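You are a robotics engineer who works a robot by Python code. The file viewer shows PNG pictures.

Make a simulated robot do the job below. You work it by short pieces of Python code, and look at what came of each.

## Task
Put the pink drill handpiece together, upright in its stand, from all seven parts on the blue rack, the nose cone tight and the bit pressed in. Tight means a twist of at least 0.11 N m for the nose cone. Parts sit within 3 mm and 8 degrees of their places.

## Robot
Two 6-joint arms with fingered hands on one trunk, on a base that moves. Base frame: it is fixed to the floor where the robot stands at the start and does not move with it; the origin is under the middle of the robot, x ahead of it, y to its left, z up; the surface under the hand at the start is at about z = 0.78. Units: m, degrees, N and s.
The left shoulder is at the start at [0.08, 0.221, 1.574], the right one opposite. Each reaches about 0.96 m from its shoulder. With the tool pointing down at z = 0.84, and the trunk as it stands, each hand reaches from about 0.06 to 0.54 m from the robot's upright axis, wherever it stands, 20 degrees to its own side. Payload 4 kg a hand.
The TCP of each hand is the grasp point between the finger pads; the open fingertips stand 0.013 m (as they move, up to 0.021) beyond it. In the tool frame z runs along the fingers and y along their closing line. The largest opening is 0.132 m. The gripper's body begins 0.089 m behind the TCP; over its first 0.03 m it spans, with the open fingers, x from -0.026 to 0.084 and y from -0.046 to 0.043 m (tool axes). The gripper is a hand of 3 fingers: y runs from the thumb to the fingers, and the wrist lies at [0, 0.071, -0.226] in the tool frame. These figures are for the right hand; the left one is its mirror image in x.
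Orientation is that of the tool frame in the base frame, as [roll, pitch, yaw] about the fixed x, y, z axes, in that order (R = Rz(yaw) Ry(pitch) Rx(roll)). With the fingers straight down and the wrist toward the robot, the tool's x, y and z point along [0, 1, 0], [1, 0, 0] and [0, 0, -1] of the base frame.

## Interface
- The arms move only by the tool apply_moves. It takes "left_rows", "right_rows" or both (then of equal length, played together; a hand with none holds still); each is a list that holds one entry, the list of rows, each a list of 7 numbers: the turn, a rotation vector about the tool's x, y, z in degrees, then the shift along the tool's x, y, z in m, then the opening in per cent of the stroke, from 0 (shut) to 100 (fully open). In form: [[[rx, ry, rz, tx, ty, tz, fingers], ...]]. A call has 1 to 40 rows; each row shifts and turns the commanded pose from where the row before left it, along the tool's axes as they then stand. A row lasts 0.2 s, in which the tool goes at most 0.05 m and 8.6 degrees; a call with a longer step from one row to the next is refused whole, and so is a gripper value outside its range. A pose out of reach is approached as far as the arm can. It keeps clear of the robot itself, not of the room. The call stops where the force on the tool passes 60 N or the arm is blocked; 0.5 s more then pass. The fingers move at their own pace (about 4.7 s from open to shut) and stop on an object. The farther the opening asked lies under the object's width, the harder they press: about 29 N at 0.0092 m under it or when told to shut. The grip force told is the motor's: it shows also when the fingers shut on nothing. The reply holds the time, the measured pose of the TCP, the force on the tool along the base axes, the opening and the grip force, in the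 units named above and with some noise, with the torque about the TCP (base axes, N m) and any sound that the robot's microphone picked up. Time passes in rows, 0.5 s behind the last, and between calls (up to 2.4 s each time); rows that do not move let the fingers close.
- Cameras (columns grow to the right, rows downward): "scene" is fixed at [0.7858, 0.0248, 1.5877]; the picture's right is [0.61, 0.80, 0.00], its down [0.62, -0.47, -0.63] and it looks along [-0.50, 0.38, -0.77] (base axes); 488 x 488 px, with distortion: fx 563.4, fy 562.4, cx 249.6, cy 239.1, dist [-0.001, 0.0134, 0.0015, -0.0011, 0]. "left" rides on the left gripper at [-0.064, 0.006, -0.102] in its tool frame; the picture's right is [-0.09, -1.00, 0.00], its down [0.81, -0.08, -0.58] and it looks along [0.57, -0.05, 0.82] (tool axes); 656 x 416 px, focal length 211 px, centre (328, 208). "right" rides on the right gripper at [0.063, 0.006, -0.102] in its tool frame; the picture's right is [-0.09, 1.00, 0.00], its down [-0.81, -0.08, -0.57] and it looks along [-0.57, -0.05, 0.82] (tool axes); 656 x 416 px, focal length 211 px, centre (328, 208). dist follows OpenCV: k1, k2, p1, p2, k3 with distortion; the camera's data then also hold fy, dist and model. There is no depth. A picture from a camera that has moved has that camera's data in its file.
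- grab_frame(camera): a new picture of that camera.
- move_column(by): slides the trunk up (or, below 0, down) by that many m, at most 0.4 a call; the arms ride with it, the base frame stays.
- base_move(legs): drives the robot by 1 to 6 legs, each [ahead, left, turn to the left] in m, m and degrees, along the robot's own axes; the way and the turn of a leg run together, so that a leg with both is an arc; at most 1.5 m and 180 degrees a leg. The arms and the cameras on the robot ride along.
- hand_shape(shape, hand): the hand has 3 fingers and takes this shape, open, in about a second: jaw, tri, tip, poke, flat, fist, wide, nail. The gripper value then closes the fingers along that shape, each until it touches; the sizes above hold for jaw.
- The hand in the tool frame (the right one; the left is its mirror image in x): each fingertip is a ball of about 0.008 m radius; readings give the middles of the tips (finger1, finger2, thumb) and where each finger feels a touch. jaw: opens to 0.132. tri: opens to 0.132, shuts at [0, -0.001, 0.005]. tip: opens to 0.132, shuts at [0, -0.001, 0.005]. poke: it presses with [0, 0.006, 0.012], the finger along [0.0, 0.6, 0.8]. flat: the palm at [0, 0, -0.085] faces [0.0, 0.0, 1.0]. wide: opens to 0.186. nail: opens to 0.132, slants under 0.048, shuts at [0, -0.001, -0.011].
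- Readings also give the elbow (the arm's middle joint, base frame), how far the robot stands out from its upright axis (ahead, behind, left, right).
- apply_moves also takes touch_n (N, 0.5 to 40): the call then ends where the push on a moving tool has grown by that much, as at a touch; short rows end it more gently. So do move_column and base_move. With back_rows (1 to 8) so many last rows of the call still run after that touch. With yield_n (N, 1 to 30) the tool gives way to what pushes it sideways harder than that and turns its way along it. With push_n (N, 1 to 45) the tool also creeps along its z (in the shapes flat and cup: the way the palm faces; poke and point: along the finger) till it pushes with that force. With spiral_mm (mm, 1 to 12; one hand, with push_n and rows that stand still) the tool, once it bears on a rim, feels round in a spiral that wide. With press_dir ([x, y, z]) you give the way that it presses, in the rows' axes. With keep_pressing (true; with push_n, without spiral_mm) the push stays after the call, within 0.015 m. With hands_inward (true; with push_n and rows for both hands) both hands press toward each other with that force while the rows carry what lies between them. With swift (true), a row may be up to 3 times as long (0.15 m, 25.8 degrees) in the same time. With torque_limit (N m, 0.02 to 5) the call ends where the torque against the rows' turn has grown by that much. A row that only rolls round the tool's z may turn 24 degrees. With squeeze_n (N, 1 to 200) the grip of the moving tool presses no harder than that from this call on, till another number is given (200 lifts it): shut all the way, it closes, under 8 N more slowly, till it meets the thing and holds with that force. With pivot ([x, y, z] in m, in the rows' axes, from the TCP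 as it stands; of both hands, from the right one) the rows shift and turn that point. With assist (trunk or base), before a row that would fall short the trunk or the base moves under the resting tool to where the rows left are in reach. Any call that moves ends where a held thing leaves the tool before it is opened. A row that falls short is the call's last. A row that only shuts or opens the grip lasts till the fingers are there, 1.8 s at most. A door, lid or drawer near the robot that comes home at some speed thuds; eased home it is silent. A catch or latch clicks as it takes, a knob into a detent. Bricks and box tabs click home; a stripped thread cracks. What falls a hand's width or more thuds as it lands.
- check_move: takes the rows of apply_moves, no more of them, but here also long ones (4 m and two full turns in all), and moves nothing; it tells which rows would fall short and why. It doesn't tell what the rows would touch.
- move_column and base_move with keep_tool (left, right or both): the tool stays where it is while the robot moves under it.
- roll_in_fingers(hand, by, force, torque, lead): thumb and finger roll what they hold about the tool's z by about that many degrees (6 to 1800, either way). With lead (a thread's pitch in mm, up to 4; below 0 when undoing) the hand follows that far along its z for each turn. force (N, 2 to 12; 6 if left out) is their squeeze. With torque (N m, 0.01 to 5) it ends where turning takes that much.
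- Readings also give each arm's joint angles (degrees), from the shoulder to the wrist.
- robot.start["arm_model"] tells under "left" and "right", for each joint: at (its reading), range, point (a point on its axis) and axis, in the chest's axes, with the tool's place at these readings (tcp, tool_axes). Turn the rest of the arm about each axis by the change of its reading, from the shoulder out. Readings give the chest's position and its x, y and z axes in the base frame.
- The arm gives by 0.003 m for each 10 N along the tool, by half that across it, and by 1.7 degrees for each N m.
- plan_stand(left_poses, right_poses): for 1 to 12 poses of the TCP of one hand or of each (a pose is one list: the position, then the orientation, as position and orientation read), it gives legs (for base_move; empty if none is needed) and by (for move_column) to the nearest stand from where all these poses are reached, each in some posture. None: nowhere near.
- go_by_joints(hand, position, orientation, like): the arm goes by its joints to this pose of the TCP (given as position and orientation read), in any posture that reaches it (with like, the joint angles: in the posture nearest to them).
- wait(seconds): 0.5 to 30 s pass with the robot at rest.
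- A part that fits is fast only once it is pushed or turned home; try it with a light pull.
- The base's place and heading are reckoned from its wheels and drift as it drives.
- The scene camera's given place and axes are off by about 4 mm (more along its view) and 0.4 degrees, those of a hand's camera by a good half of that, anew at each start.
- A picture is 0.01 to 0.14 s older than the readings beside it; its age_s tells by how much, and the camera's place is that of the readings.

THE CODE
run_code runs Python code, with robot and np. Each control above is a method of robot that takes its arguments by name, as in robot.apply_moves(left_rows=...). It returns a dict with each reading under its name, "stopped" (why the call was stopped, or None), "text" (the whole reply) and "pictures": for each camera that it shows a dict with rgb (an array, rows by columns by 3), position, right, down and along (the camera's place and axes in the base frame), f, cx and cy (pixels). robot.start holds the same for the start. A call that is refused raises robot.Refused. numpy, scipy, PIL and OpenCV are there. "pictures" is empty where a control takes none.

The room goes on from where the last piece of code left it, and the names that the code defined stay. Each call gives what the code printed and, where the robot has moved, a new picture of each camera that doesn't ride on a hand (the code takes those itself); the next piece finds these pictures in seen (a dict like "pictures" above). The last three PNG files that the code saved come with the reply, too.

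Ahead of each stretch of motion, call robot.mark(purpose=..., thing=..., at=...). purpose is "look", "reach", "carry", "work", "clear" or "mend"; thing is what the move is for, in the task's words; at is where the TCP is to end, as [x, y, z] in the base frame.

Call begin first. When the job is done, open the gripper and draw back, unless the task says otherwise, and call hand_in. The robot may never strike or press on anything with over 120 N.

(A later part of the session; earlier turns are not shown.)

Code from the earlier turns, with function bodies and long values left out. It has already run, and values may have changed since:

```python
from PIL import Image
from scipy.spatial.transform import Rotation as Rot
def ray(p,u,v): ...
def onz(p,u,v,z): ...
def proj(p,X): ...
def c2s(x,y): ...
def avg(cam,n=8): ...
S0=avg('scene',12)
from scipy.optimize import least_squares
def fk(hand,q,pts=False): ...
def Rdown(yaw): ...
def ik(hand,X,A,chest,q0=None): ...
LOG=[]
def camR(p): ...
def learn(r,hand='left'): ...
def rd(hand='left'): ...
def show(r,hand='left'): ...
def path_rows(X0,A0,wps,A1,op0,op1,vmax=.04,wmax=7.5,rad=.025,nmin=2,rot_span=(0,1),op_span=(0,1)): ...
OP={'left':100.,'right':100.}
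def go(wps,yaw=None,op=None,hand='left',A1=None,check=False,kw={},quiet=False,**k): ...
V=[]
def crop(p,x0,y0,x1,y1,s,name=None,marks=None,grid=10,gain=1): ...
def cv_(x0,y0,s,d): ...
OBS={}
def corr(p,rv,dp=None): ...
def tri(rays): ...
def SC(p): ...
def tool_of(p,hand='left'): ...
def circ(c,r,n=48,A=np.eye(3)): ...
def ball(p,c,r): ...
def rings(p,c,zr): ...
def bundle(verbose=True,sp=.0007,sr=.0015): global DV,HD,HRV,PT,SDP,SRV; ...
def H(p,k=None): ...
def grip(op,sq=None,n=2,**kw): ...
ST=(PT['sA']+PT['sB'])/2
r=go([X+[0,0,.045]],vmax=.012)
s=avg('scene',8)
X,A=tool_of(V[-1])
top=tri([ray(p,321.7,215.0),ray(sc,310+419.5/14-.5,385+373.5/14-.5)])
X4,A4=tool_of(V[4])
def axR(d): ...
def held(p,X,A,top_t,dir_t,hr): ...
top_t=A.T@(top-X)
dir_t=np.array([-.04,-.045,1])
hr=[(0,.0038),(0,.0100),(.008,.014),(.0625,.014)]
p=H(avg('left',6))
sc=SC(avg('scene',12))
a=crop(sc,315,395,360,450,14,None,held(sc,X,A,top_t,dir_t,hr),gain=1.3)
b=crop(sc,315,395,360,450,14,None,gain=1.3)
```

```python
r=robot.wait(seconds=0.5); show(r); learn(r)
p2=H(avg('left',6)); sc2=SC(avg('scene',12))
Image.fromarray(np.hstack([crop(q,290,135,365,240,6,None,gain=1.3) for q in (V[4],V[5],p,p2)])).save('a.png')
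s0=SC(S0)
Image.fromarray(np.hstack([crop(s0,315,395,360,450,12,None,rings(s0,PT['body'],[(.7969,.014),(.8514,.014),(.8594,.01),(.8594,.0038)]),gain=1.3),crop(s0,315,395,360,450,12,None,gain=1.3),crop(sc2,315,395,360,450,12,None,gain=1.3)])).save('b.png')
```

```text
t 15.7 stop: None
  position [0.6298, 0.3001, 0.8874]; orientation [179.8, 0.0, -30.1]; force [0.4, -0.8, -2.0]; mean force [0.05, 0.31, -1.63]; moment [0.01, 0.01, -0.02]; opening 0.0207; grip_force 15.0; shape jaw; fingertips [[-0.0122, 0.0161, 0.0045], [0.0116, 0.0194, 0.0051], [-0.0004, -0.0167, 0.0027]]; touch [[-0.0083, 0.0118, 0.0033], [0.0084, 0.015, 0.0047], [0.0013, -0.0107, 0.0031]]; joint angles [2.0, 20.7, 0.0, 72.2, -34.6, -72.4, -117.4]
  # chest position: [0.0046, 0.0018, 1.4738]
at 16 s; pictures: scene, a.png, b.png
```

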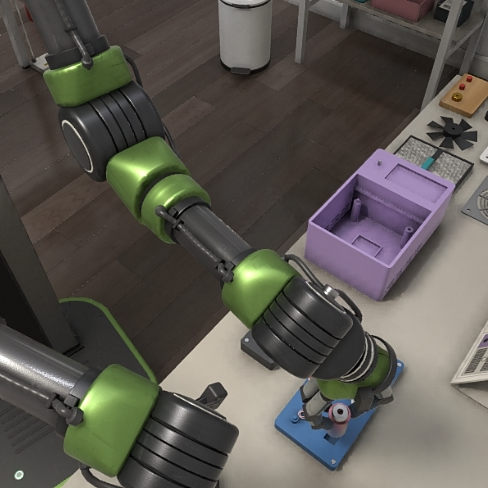

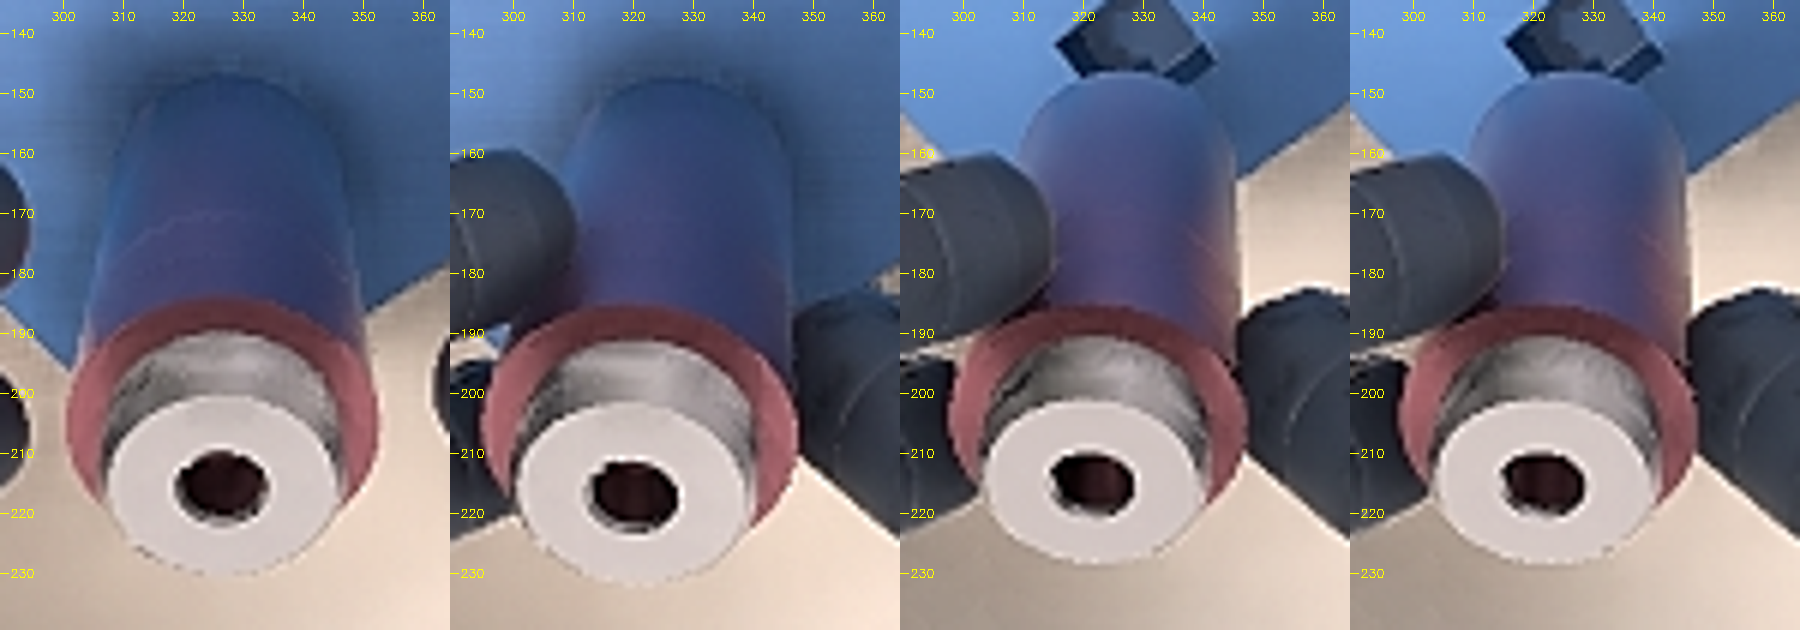

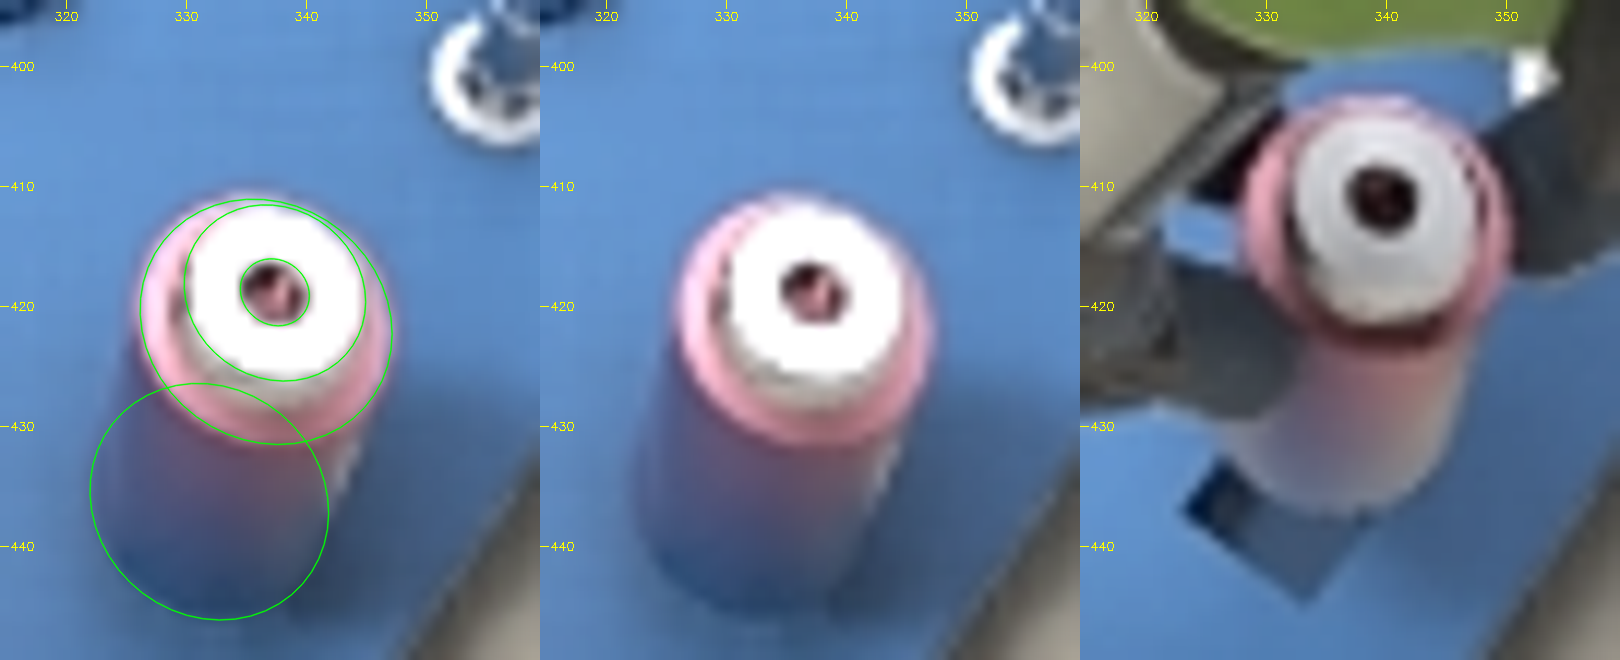

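```python
def onray(r1,r2):
    P_=tri([r1,r2]);o,d=r1;return o+d*((P_-o)@d)
X,A=tool_of(robot.grab_frame(camera='left')['pictures']['left'])
top=onray(ray(p2,321.7,215.0),ray(sc2,339.5,411.1)); top_t=A.T@(top-X); print(top_t)
dir_t=np.array([-.05,-.043,1]);dir_t/=np.linalg.norm(dir_t)
def upright(dir_t,yaw):
    d=np.array(dir_t)/np.linalg.norm(dir_t); ax=np.cross(d,[0,0,1.]); s_=np.linalg.norm(ax)
    return Rdown(yaw)@(Rot.from_rotvec(ax/s_*np.arcsin(s_)).as_matrix() if s_>1e-9 else np.eye(3))
A1=upright(dir_t,-30); print(A1@dir_t)
bot_t=top_t+dir_t*.0625
tgt=np.array([ST[0],ST[1],.806+.022])-A1@bot_t; print(tgt)
robot.mark(purpose='carry',thing='handpiece body',at=list(tgt-[0,0,.022]))
r=go([tgt+[.01,0,.016],tgt],A1=A1,vmax=.025,rad=.012); learn(r)
V.append(avg('left',6)); p=H(V[-1]); sc=SC(avg('scene',10)); X,A=tool_of(V[-1]); print(len(V)-1,X)
hr=[(0,.0038),(.008,.014),(.0625,.0136)]
mk=lambda c:[proj(c,PT['sA']),proj(c,PT['sB']),(proj(c,np.array([PT[k] for k in ['h1','h2','h3','h4','h1']])),(255,0,0))]
crop(p,260,100,400,240,9,'a.png',held(p,X,A,top_t,dir_t,hr)+mk(p),gain=1.3)
crop(sc,235,290,305,372,12,'b.png',held(sc,X,A,top_t,dir_t,hr)+mk(sc),gain=1.3);
```

```text
[ 0.0056  0.0034 -0.0105]
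[-0. -0. -1.]
[0.4518 0.3278 0.8796]
t 18.1 stop: None
  position [0.453, 0.3274, 0.8812]; orientation [177.4, -2.5, -29.6]; force [1.3, 0.1, -1.8]; moment [0.01, 0.04, -0.05]; opening 0.0202; grip_force 15.1; shape jaw; fingertips [[-0.0122, 0.0161, 0.0045], [0.0118, 0.0188, 0.0049], [0.0012, -0.0165, 0.0043]]; touch [[-0.0081, 0.0115, 0.0043], [0.009, 0.0156, 0.0054], [0.0013, -0.0112, 0.0038]]; joint angles [9.9, -7.0, 0.0, 105.5, -27.9, -72.9, -126.4]; joints allow a turn about the tool's z of [30.0, -70.0]
  # chest position: [0.005, 0.0016, 1.4738]
7 [0.4526 0.3264 0.8813]
at 18 s; pictures: scene, a.png, b.png
```

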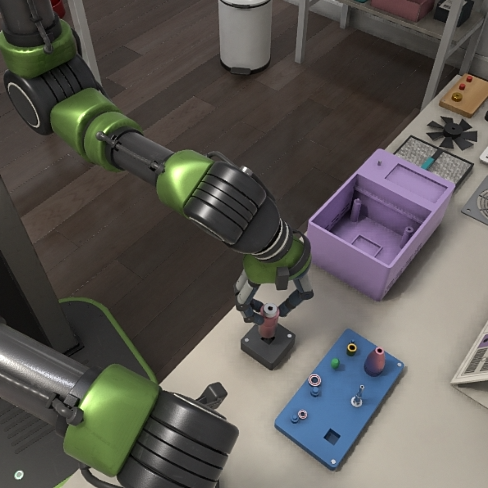

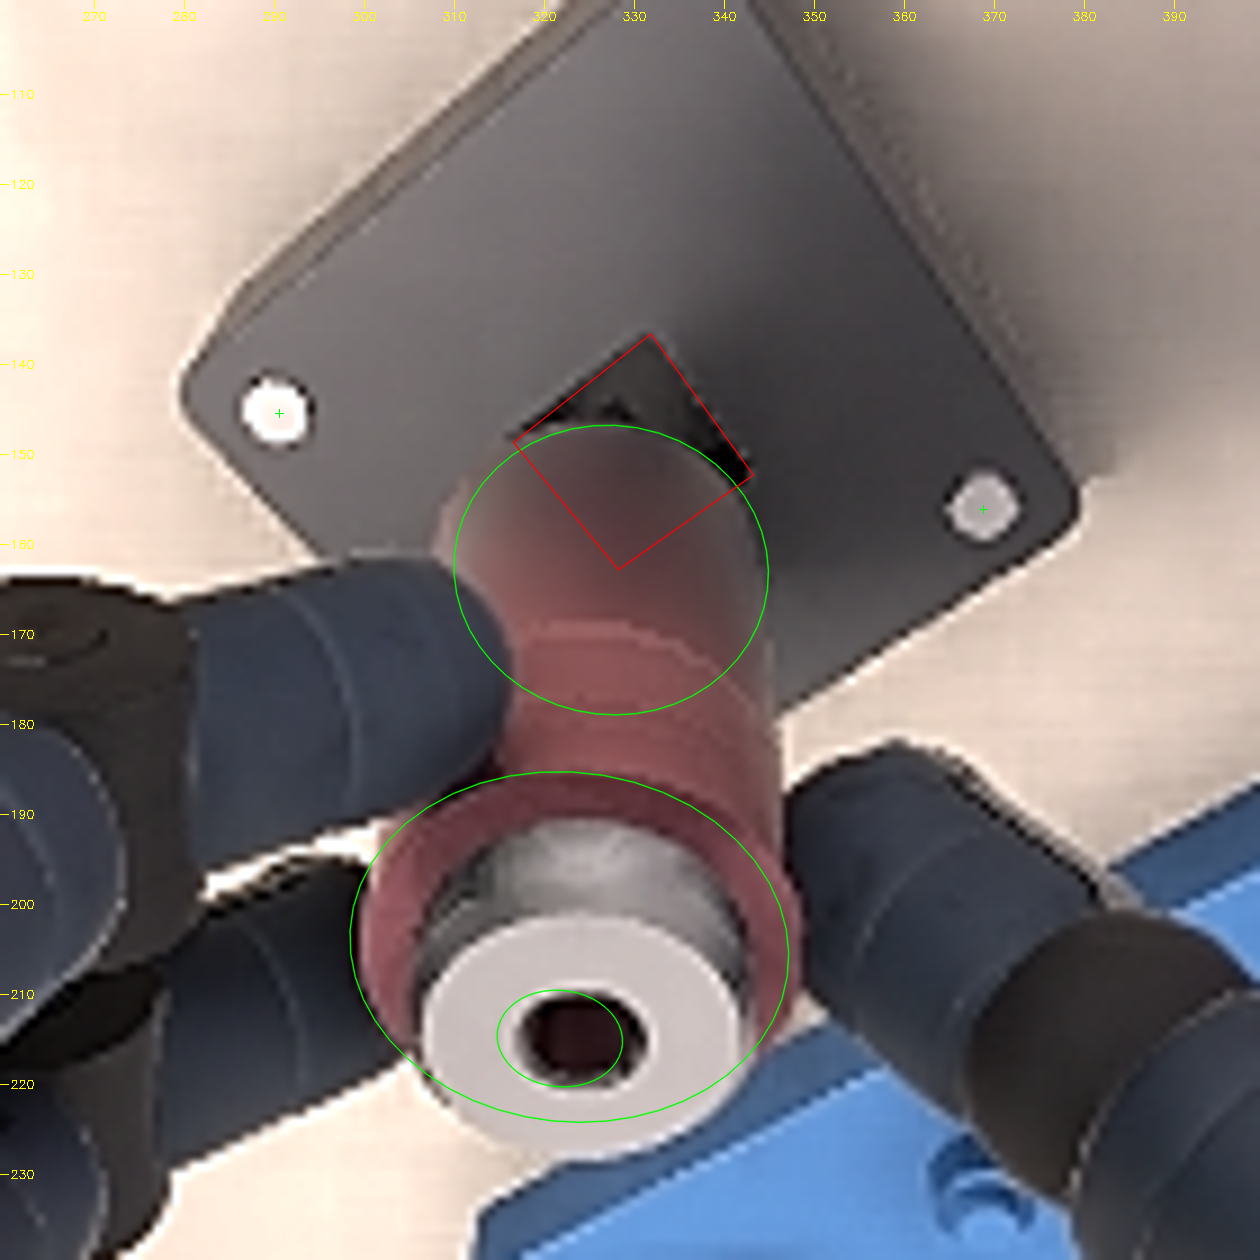

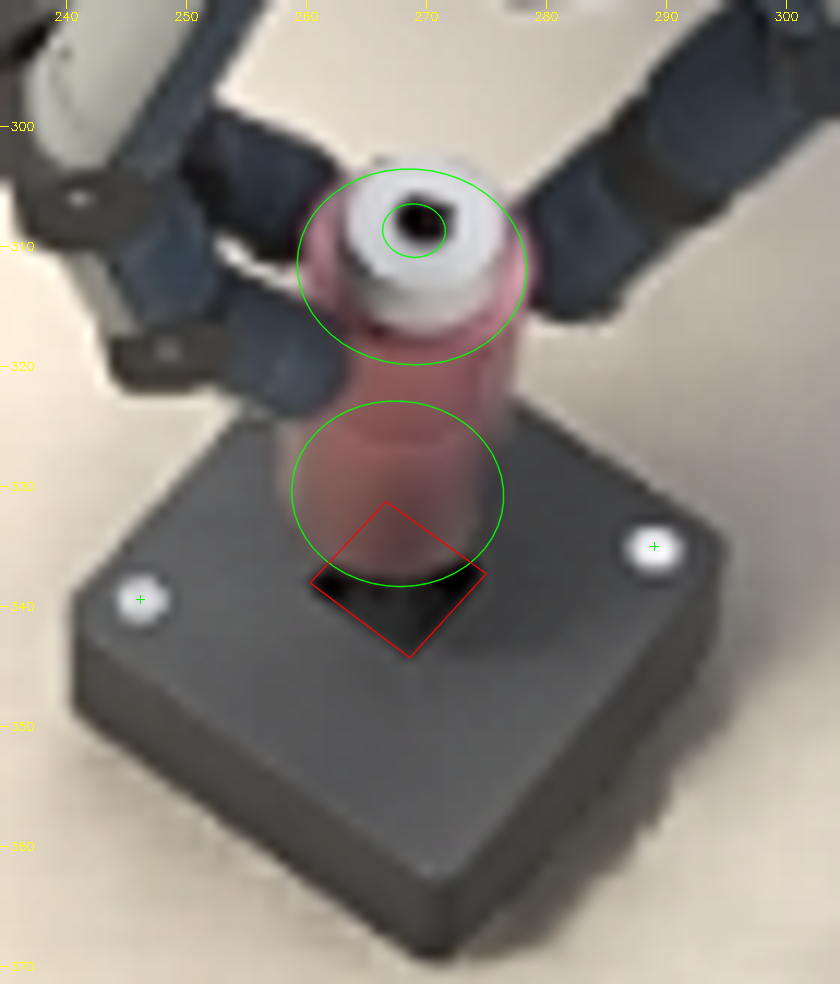

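```python
def avgf(cam,n):
    ps=[robot.grab_frame(camera=cam)['pictures'][cam] for _ in range(n)]
    p=dict(ps[-1]); p['rgb']=np.mean([q['rgb'].astype(float) for q in ps],0); return p
p=H(avgf('left',20)); sc=SC(avgf('scene',30))
crop(p,300,130,355,180,20,'a.png',gain=2.8,grid=5)
crop(sc,252,318,284,348,30,'b.png',gain=3,grid=5);
```

```text
at 18 s; pictures: a.png, b.png
```

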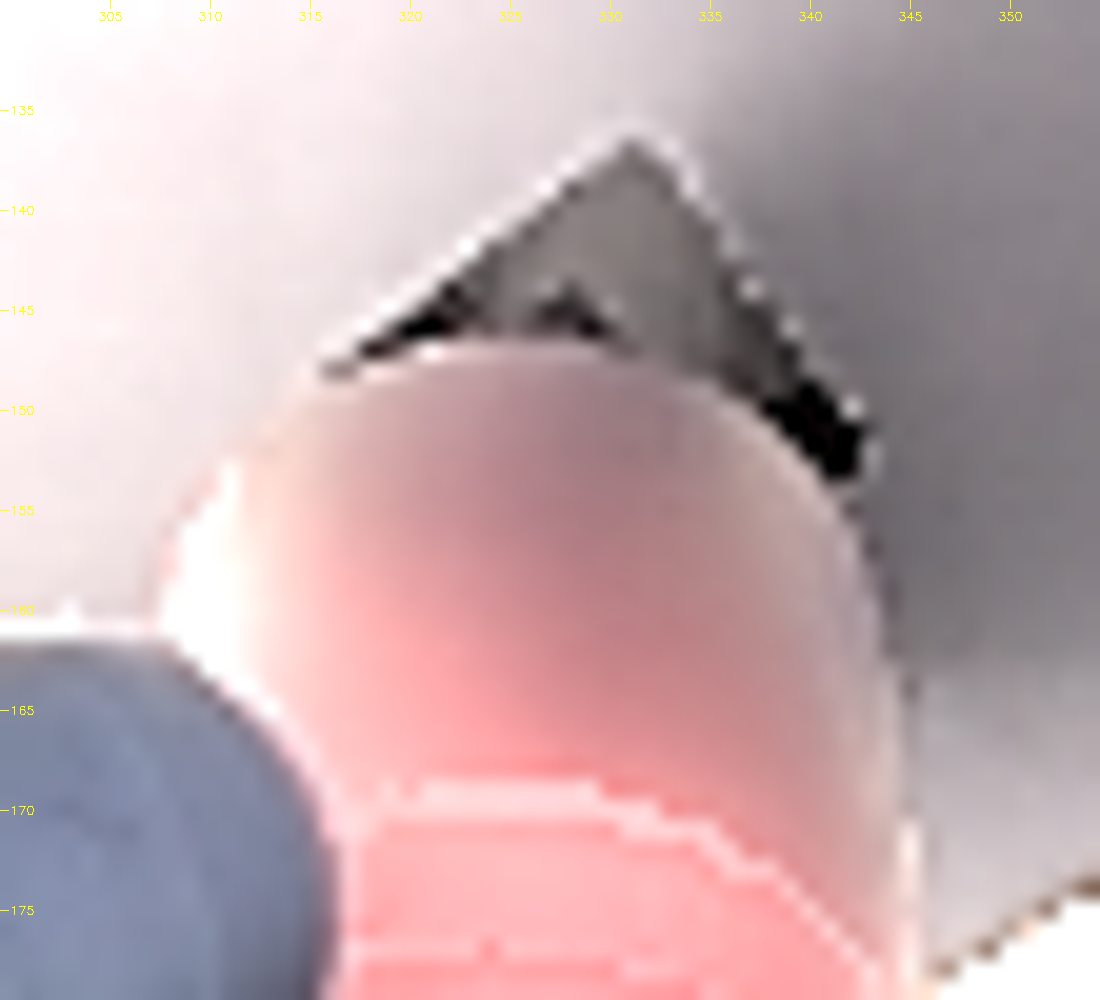

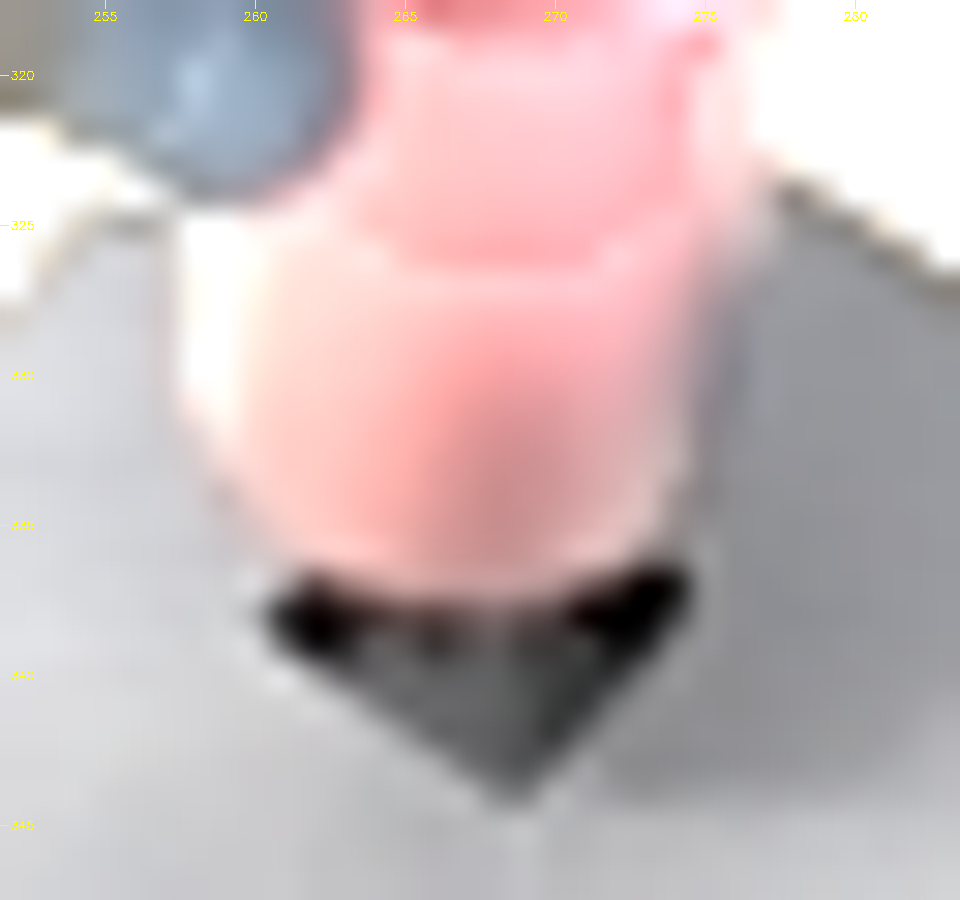

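```python
def ringres(c,uvs,ctr,ax,r_):
    out=[]
    for u,v in uvs:
        o,d=ray(c,u,v); q=o+d*((ctr-o)@ax)/(d@ax); out.append(np.linalg.norm(q-ctr)-r_)
    return np.array(out)
top=onray(ray(p,324.4,215.3),ray(sc,269.9,307.7)); print(top,proj(sc,top))
hp=[(307.6,160),(309.3,154.3),(315.5,148.6),(324,146.3),(331.5,147.3),(337.5,150.5),(341.7,155.5),(343.2,161)]
sp_=[(257.5,331),(259.5,335),(263,337.1),(267,337.7),(271,336.8),(274,334),(275.2,329)]
def f(x):
    d=np.array([x[0],x[1],-1.]);d/=np.linalg.norm(d);c=top+d*x[2]
    return np.r_[ringres(p,hp,c,d,x[3]),.6*ringres(sc,sp_,c,d,x[3])]*1000
s=least_squares(f,[0,0,.0625,.0136]);print(s.x,s.fun)
d=np.array([s.x[0],s.x[1],-1.]);d/=np.linalg.norm(d)
top_t=A.T@(top-X);dir_t=A.T@d;print(top_t,dir_t)
for L in [.008,.01,.012,.014,.016]:
    c=top+d*(.0625+L); q=onz(p,327.9,143.5,c[2]);e=q-c; q2=onz(sc,267.3,340.3,c[2])-c
    print(L,c,np.linalg.norm(e),np.degrees(np.arctan2(e[1],e[0]))-135,np.linalg.norm(q2),np.degrees(np.arctan2(q2[1],q2[0]))+45)
a=onz(p,260+277.5/9-.5,100+412.5/9-.5,.807);b=onz(p,260+983.5/9-.5,100+507.5/9-.5,.807);print((a+b)/2,np.linalg.norm(a-b),np.degrees(np.arctan2(*(b-a)[1::-1]))-45)
e=onz(p,331.3,136.2,.8058)-(a+b)/2;print(np.linalg.norm(e[:2]),np.degrees(np.arctan2(e[1],e[0]))-135)
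OBS[7]=cv_(260,100,9,dict(sA=(277,412),sB=(983,507)));OBS[7]['h1']=np.array([331.3,136.2])
```

```text
[0.4556 0.323  0.8932] [269.9264 307.6977]
[-0.0277 -0.0462  0.0622  0.0138] [-0.2037  0.113  -0.0436 -0.1873 -0.1148  0.0779  0.2426  0.138   0.1557  0.32    0.1105 -0.0751 -0.1012 -0.3174 -0.1293]
[ 0.0047  0.002  -0.0116] [-0.0467  0.0083  0.9989]
0.008 [0.4536 0.3198 0.8228] 0.012765044174364953 11.01660993897599 0.013541232267679464 14.234097403173177
0.01 [0.4535 0.3197 0.8208] 0.0120144675058255 10.359185929069895 0.012437174910509418 15.716174114589705
0.012 [0.4535 0.3196 0.8188] 0.011265683278639643 9.614260068650594 0.011343055851938776 17.485547122189537
0.014 [0.4534 0.3195 0.8168] 0.01051907427636771 8.763428132189887 0.010262054387111783 19.63011209648046
0.016 [0.4534 0.3194 0.8148] 0.009775138931999544 7.782846799710086 0.009198796242232712 22.27490158448775
[0.4545 0.3227 0.807 ] 0.06800719310306391 13.978872311347466
0.012077822156172023 15.479192930721723
at 18 s; pictures: none, as the robot has not moved
```

```python
ST=np.array([.4546,.3227,.8058])
A1=upright(dir_t,-27.5); ft=top_t+dir_t*.0745
tgt=ST+[0,0,.003]-A1@ft
r=go([tgt],A1=A1,vmax=.005,wmax=1.5); learn(r)
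V.append(avgf('left',12)); p=H(V[-1]); sc=SC(avgf('scene',16)); X,A=tool_of(V[-1]); print(len(V)-1,X,tgt)
hr=[(0,.0038),(.008,.014),(.0622,.0138)]
crop(p,280,125,385,240,11,'a.png',held(p,X,A,top_t,dir_t,hr)+mk(p),gain=1.8)
crop(sc,240,298,295,355,18,'b.png',held(sc,X,A,top_t,dir_t,hr)+mk(sc),gain=1.6);
```

```text
t 19.3 stop: None
  position [0.4508, 0.3267, 0.8706]; orientation [-179.5, -2.9, -27.8]; force [-0.2, 0.0, -1.4]; moment [0.0, 0.01, 0.01]; opening 0.0202; grip_force 14.2; shape jaw; fingertips [[-0.0122, 0.0161, 0.0045], [0.0118, 0.0188, 0.0049], [0.0012, -0.0165, 0.0043]]; touch [[-0.0088, 0.0111, 0.0042], [0.0085, 0.016, 0.005], [0.0017, -0.0106, 0.0046]]; joint angles [8.2, -8.2, 0.0, 104.4, -32.3, -70.7, -120.9]; joints allow a turn about the tool's z of [40.0, -70.0]
  # chest position: [0.0047, 0.0015, 1.4738]
8 [0.4513 0.3271 0.8704] [0.4519 0.3265 0.8715]
at 19 s; pictures: scene, a.png, b.png
```

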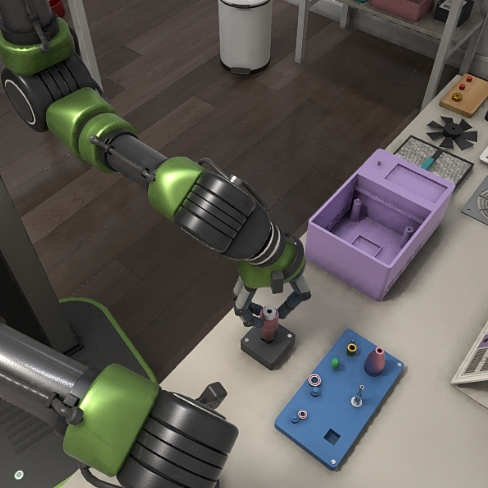

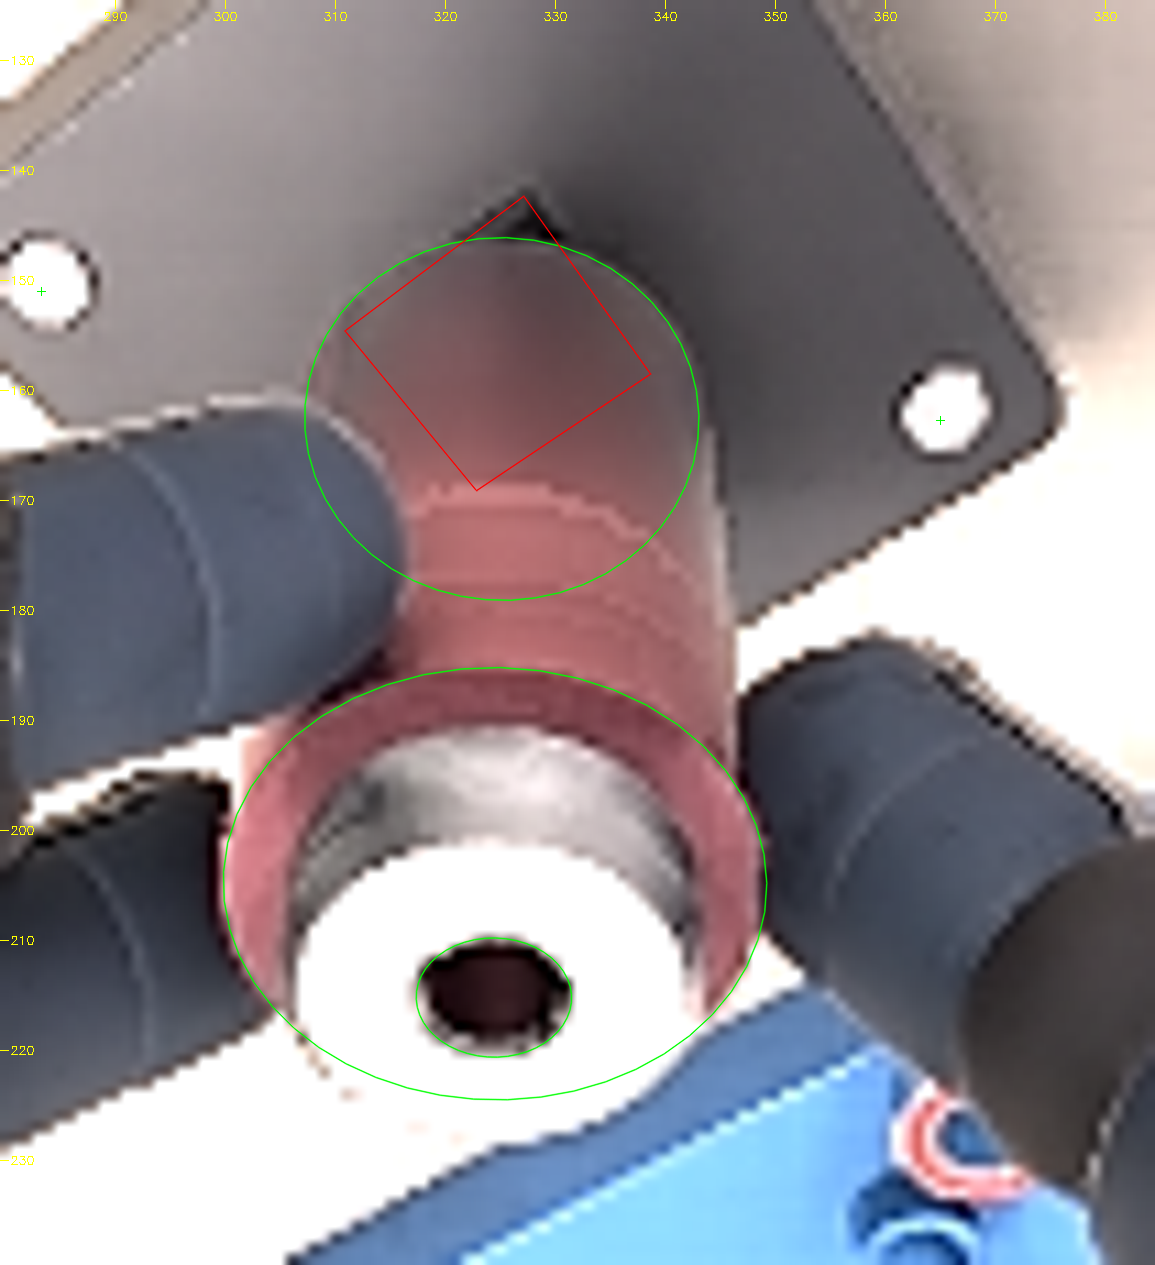

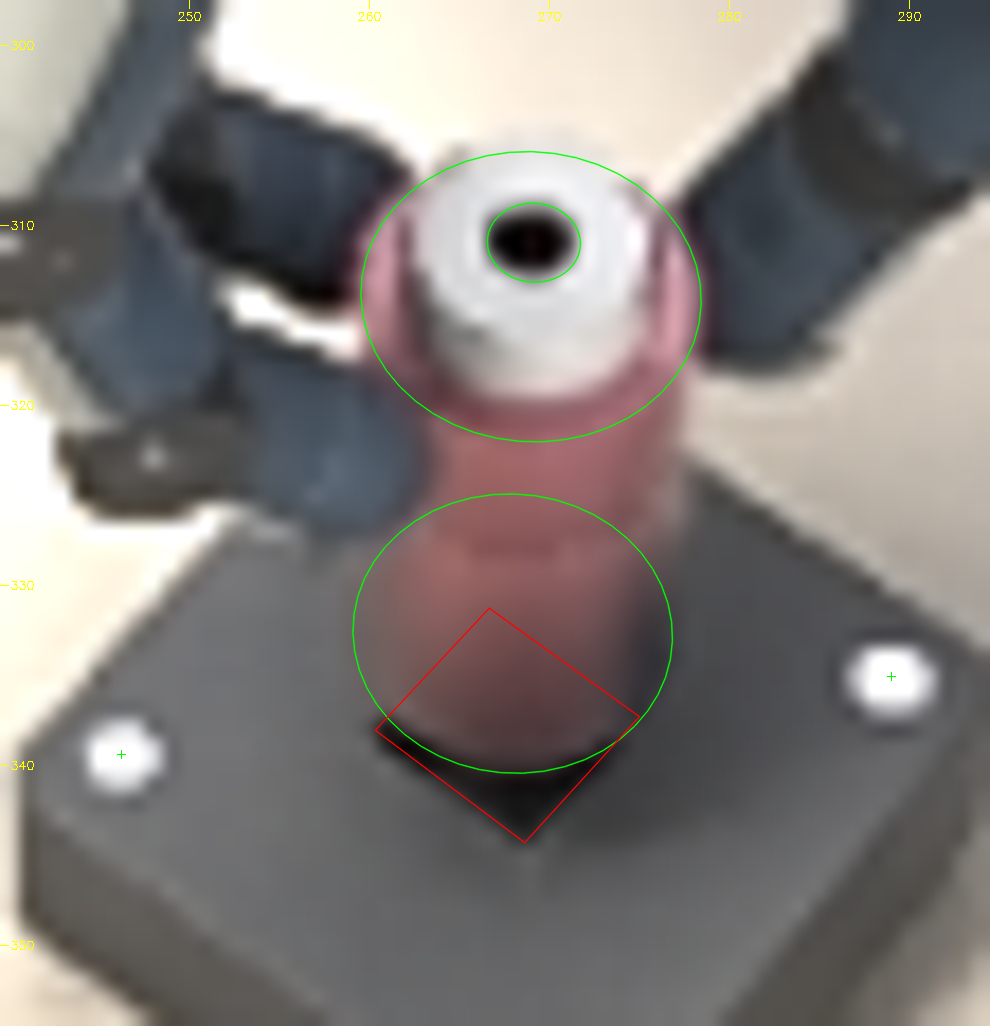

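```python
o=cv_(280,125,11,dict(sA=(44,282),sB=(945,410)));OBS[8]=o
c=(onz(p,*o['sA'],.807)+onz(p,*o['sB'],.807))/2
foot=X+A@ft; e=c-foot; print(c,foot,e,A@dir_t)
def rel(steps,op=None,quiet=False,**kw):
    X,A=rd(); op=OP['left'] if op is None else op
    rows=[[0,0,0,*[float(v) for v in A.T@np.array(s_,float)],op] for s_ in steps]
    r=robot.apply_moves(left_rows=[rows],**kw); OP['left']=op; LOG.append(r)
    if not quiet: show(r)
    return r
r=rel([[e[0],e[1],-.0005]]+[[0,0,-.002]]*8,touch_n=4)
X,A=rd();print(X,X+A@ft)
p=H(avgf('left',6)); sc=SC(avgf('scene',10))
Image.fromarray(np.hstack([crop(p,280,125,385,240,7,None,held(p,X,A,top_t,dir_t,hr)+mk(p),gain=1.5)[:798],crop(sc,240,298,295,355,14,None,held(sc,X,A,top_t,dir_t,hr)+mk(sc),gain=1.4)])).save('a.png')
```

```text
[0.4541 0.3233 0.807 ] [0.4542 0.3232 0.8078] [-0.0001  0.0001 -0.0008] [ 0.0027 -0.0008 -1.    ]
t 21.8 stop: stopped in row 9 (left hand): the force on the tool changed by as much as was asked; the commanded pose now lies on the row's line, as far along as the tool got
  position [0.4515, 0.3268, 0.8562]; orientation [-179.5, -2.9, -27.8]; force [4.1, 0.6, -2.3]; moment [0.04, -0.02, 0.03]; opening 0.0195; grip_force 15.4; shape jaw; fingertips [[-0.0122, 0.0161, 0.0045], [0.0118, 0.0188, 0.0049], [0.0007, -0.0179, 0.0037]]; touch [[-0.0079, 0.0119, 0.0039], [0.0094, 0.014, 0.0047], [0.0005, -0.0115, 0.0038]]; joint angles [8.0, -8.2, 0.0, 102.3, -32.7, -69.0, -119.6]; joints allow a turn about the tool's z of [40.0, -70.0]
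  # chest position: [0.0054, 0.0019, 1.4737]
  # heard: snap
  # stopped in row 9 (left hand): the force on the tool changed by as much as was asked; the commanded pose now lies on the row's line, as far along as the tool got
[0.4522 0.3265 0.8584] [0.4553 0.3225 0.7958]
at 22 s; pictures: scene, a.png
```

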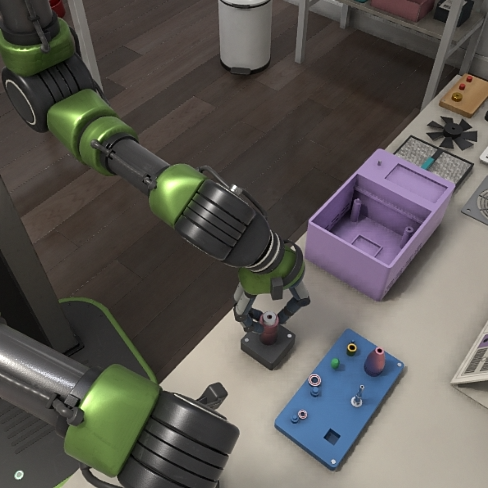

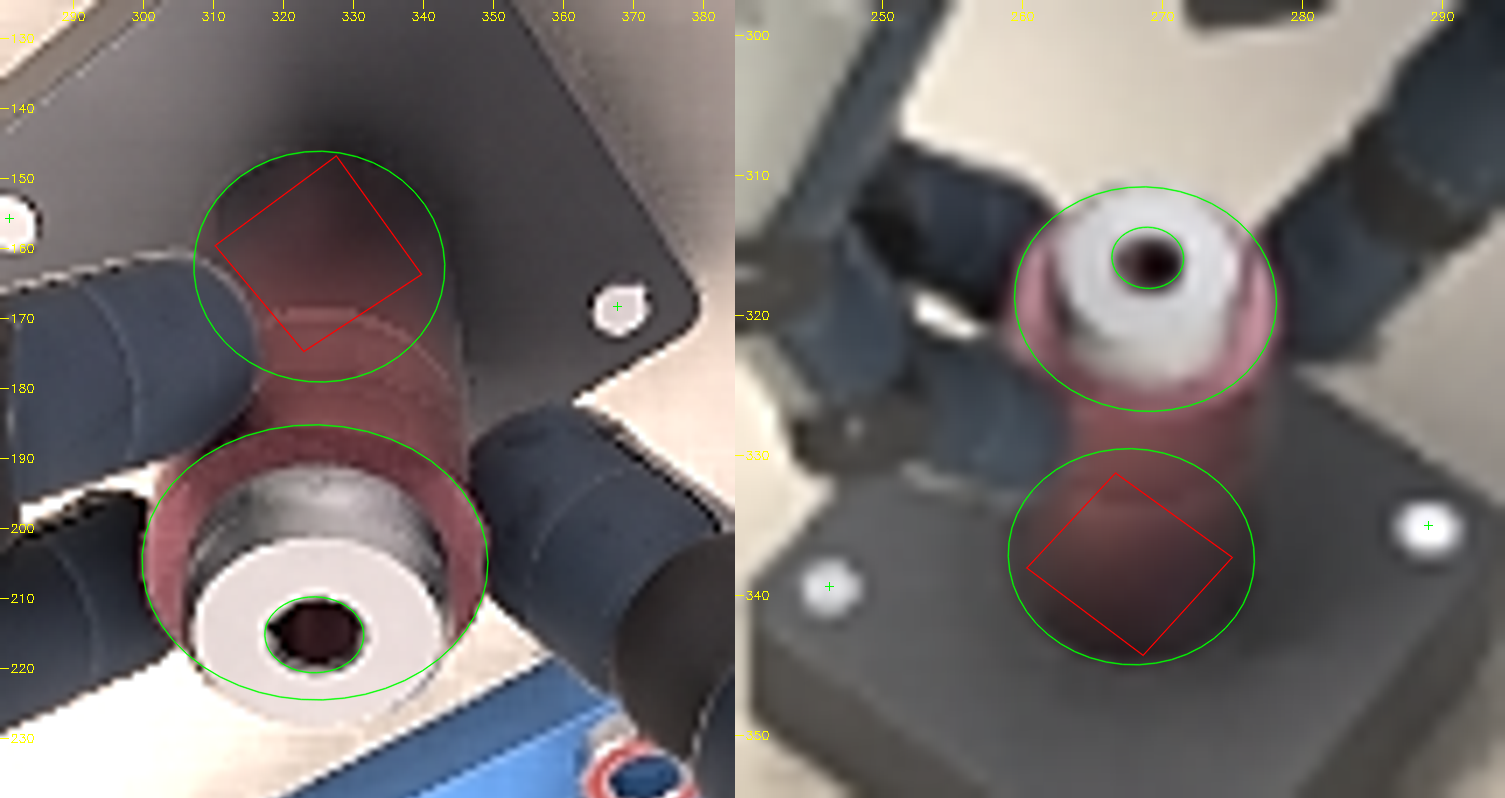

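```python
robot.mark(purpose='work',thing='handpiece body',at=list(X-[0,0,.002]))
r=rel([[0,0,-.001]]*4,touch_n=8); print(rd()[0])
r=rel([[0,0,.001]]*4+[[0,0,0]]*2); print(rd()[0])
```

```text
t 23.0 stop: None
  position [0.4531, 0.3273, 0.8571]; orientation [-179.4, -3.0, -27.8]; force [2.3, 1.3, 4.5]; moment [0.0, -0.03, 0.03]; opening 0.0214; grip_force 15.1; shape jaw; fingertips [[-0.0124, 0.0154, 0.0046], [0.0123, 0.0191, 0.0033], [0.0007, -0.0179, 0.0037]]; touch [[-0.0082, 0.011, 0.0039], [0.0092, 0.0143, 0.0042], [0.0009, -0.0118, 0.0032]]; joint angles [8.1, -8.1, 0.0, 102.0, -32.8, -68.7, -119.4]; joints allow a turn about the tool's z of [40.0, -70.0]
  # chest position: [0.0046, 0.0012, 1.4739]
[0.4518 0.3267 0.857 ]
t 24.2 stop: None
  position [0.4522, 0.3261, 0.8579]; orientation [-179.5, -3.0, -27.7]; force [4.6, 2.9, -5.2]; mean force [4.95, 2.48, -4.62]; moment [0.03, 0.0, 0.06]; opening 0.0214; grip_force 15.0; shape jaw; fingertips [[-0.0124, 0.0154, 0.0046], [0.0123, 0.0191, 0.0033], [0.0007, -0.0179, 0.0037]]; touch [[-0.0076, 0.01, 0.005], [0.009, 0.0141, 0.0041], [0.0011, -0.0111, 0.004]]; joint angles [7.9, -8.3, 0.0, 102.4, -32.8, -69.1, -119.5]; joints allow a turn about the tool's z of [40.0, -70.0]
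  # chest position: [0.0046, 0.0028, 1.4745]
[0.4507 0.3272 0.8582]
at 24 s; pictures: scene
```

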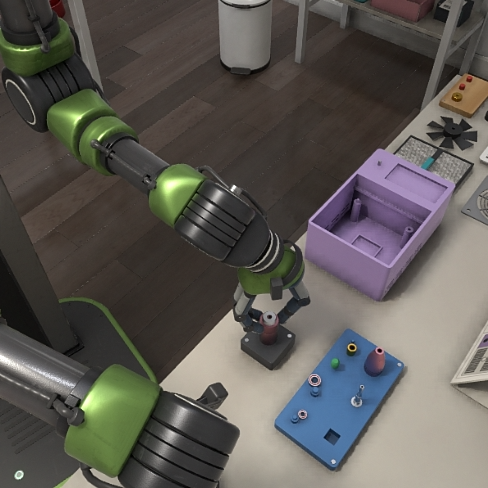

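```python
X,A=rd()
robot.mark(purpose='clear',thing='handpiece body',at=[.462,.325,.895])
r=grip(32,n=1)
r=go([X+[0,0,.025],(.462,.325,.895)],yaw=-30,op=40,vmax=.02)
V.append(avgf('left',8)); sc_=avgf('scene',16); sc=SC(sc_); print(len(V)-1)
robot.mark(purpose='reach',thing='spindle',at=[.6136,.3621,.843])
r=robot.hand_shape(shape='tip',hand='left'); show(r); OP['left']=100
p=H(V[-1])
crop(p,270,110,385,210,12,'a.png',rings(p,ST,[(.869,.0038),(.861,.014)])+mk(p)[:2],gain=1.2)
crop(sc,240,298,295,355,18,'b.png',rings(sc,ST,[(.869,.0038),(.861,.014)])+mk(sc)[:2],gain=1.1)
Image.fromarray(avg('left',3)['rgb']).resize((1312,832),Image.LANCZOS).save('c.png')
```

```text
t 25.8 stop: None
  position [0.4521, 0.3261, 0.8581]; orientation [-179.5, -3.0, -27.7]; force [0.2, 0.4, 0.8]; mean force [1.14, 0.79, -0.91]; moment [0.0, -0.02, -0.01]; opening 0.0416; grip_force 0.0; shape jaw; fingertips [[-0.0117, 0.028, 0.0056], [0.0122, 0.0285, 0.0054], [-0.0007, -0.0297, 0.0046]]; joint angles [8.0, -8.2, 0.0, 102.2, -32.7, -69.1, -119.6]; joints allow a turn about the tool's z of [40.0, -70.0]
  # chest position: [0.0035, 0.0014, 1.4733]
t 27.1 stop: None
  position [0.4623, 0.3253, 0.8964]; orientation [-179.6, 0.1, -29.9]; force [0.0, 0.3, 1.2]; moment [0.01, 0.0, -0.02]; opening 0.0525; grip_force 0.0; shape jaw; fingertips [[-0.0121, 0.0338, 0.0048], [0.0117, 0.0339, 0.0055], [0.0006, -0.0342, 0.0034]]; joint angles [6.9, -5.3, 0.0, 106.0, -32.3, -76.0, -125.8]; joints allow a turn about the tool's z of [30.0, -60.0]
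  # chest position: [0.0038, 0.0016, 1.4733]
9
t 28.0 stop: None
  position [0.4621, 0.3253, 0.8963]; orientation [-179.6, 0.2, -29.9]; force [0.6, -0.2, 0.9]; moment [-0.02, -0.02, 0.0]; opening 0.1292; grip_force 0.0; shape tip; fingertips [[-0.0117, 0.0724, 0.0065], [0.0117, 0.0715, 0.0063], [-0.0001, -0.0719, 0.005]]; joint angles [6.9, -5.3, 0.0, 106.0, -32.3, -76.0, -125.8]
  # chest position: [0.0036, 0.0015, 1.4733]
at 28 s; pictures: scene, a.png, b.png, c.png
```

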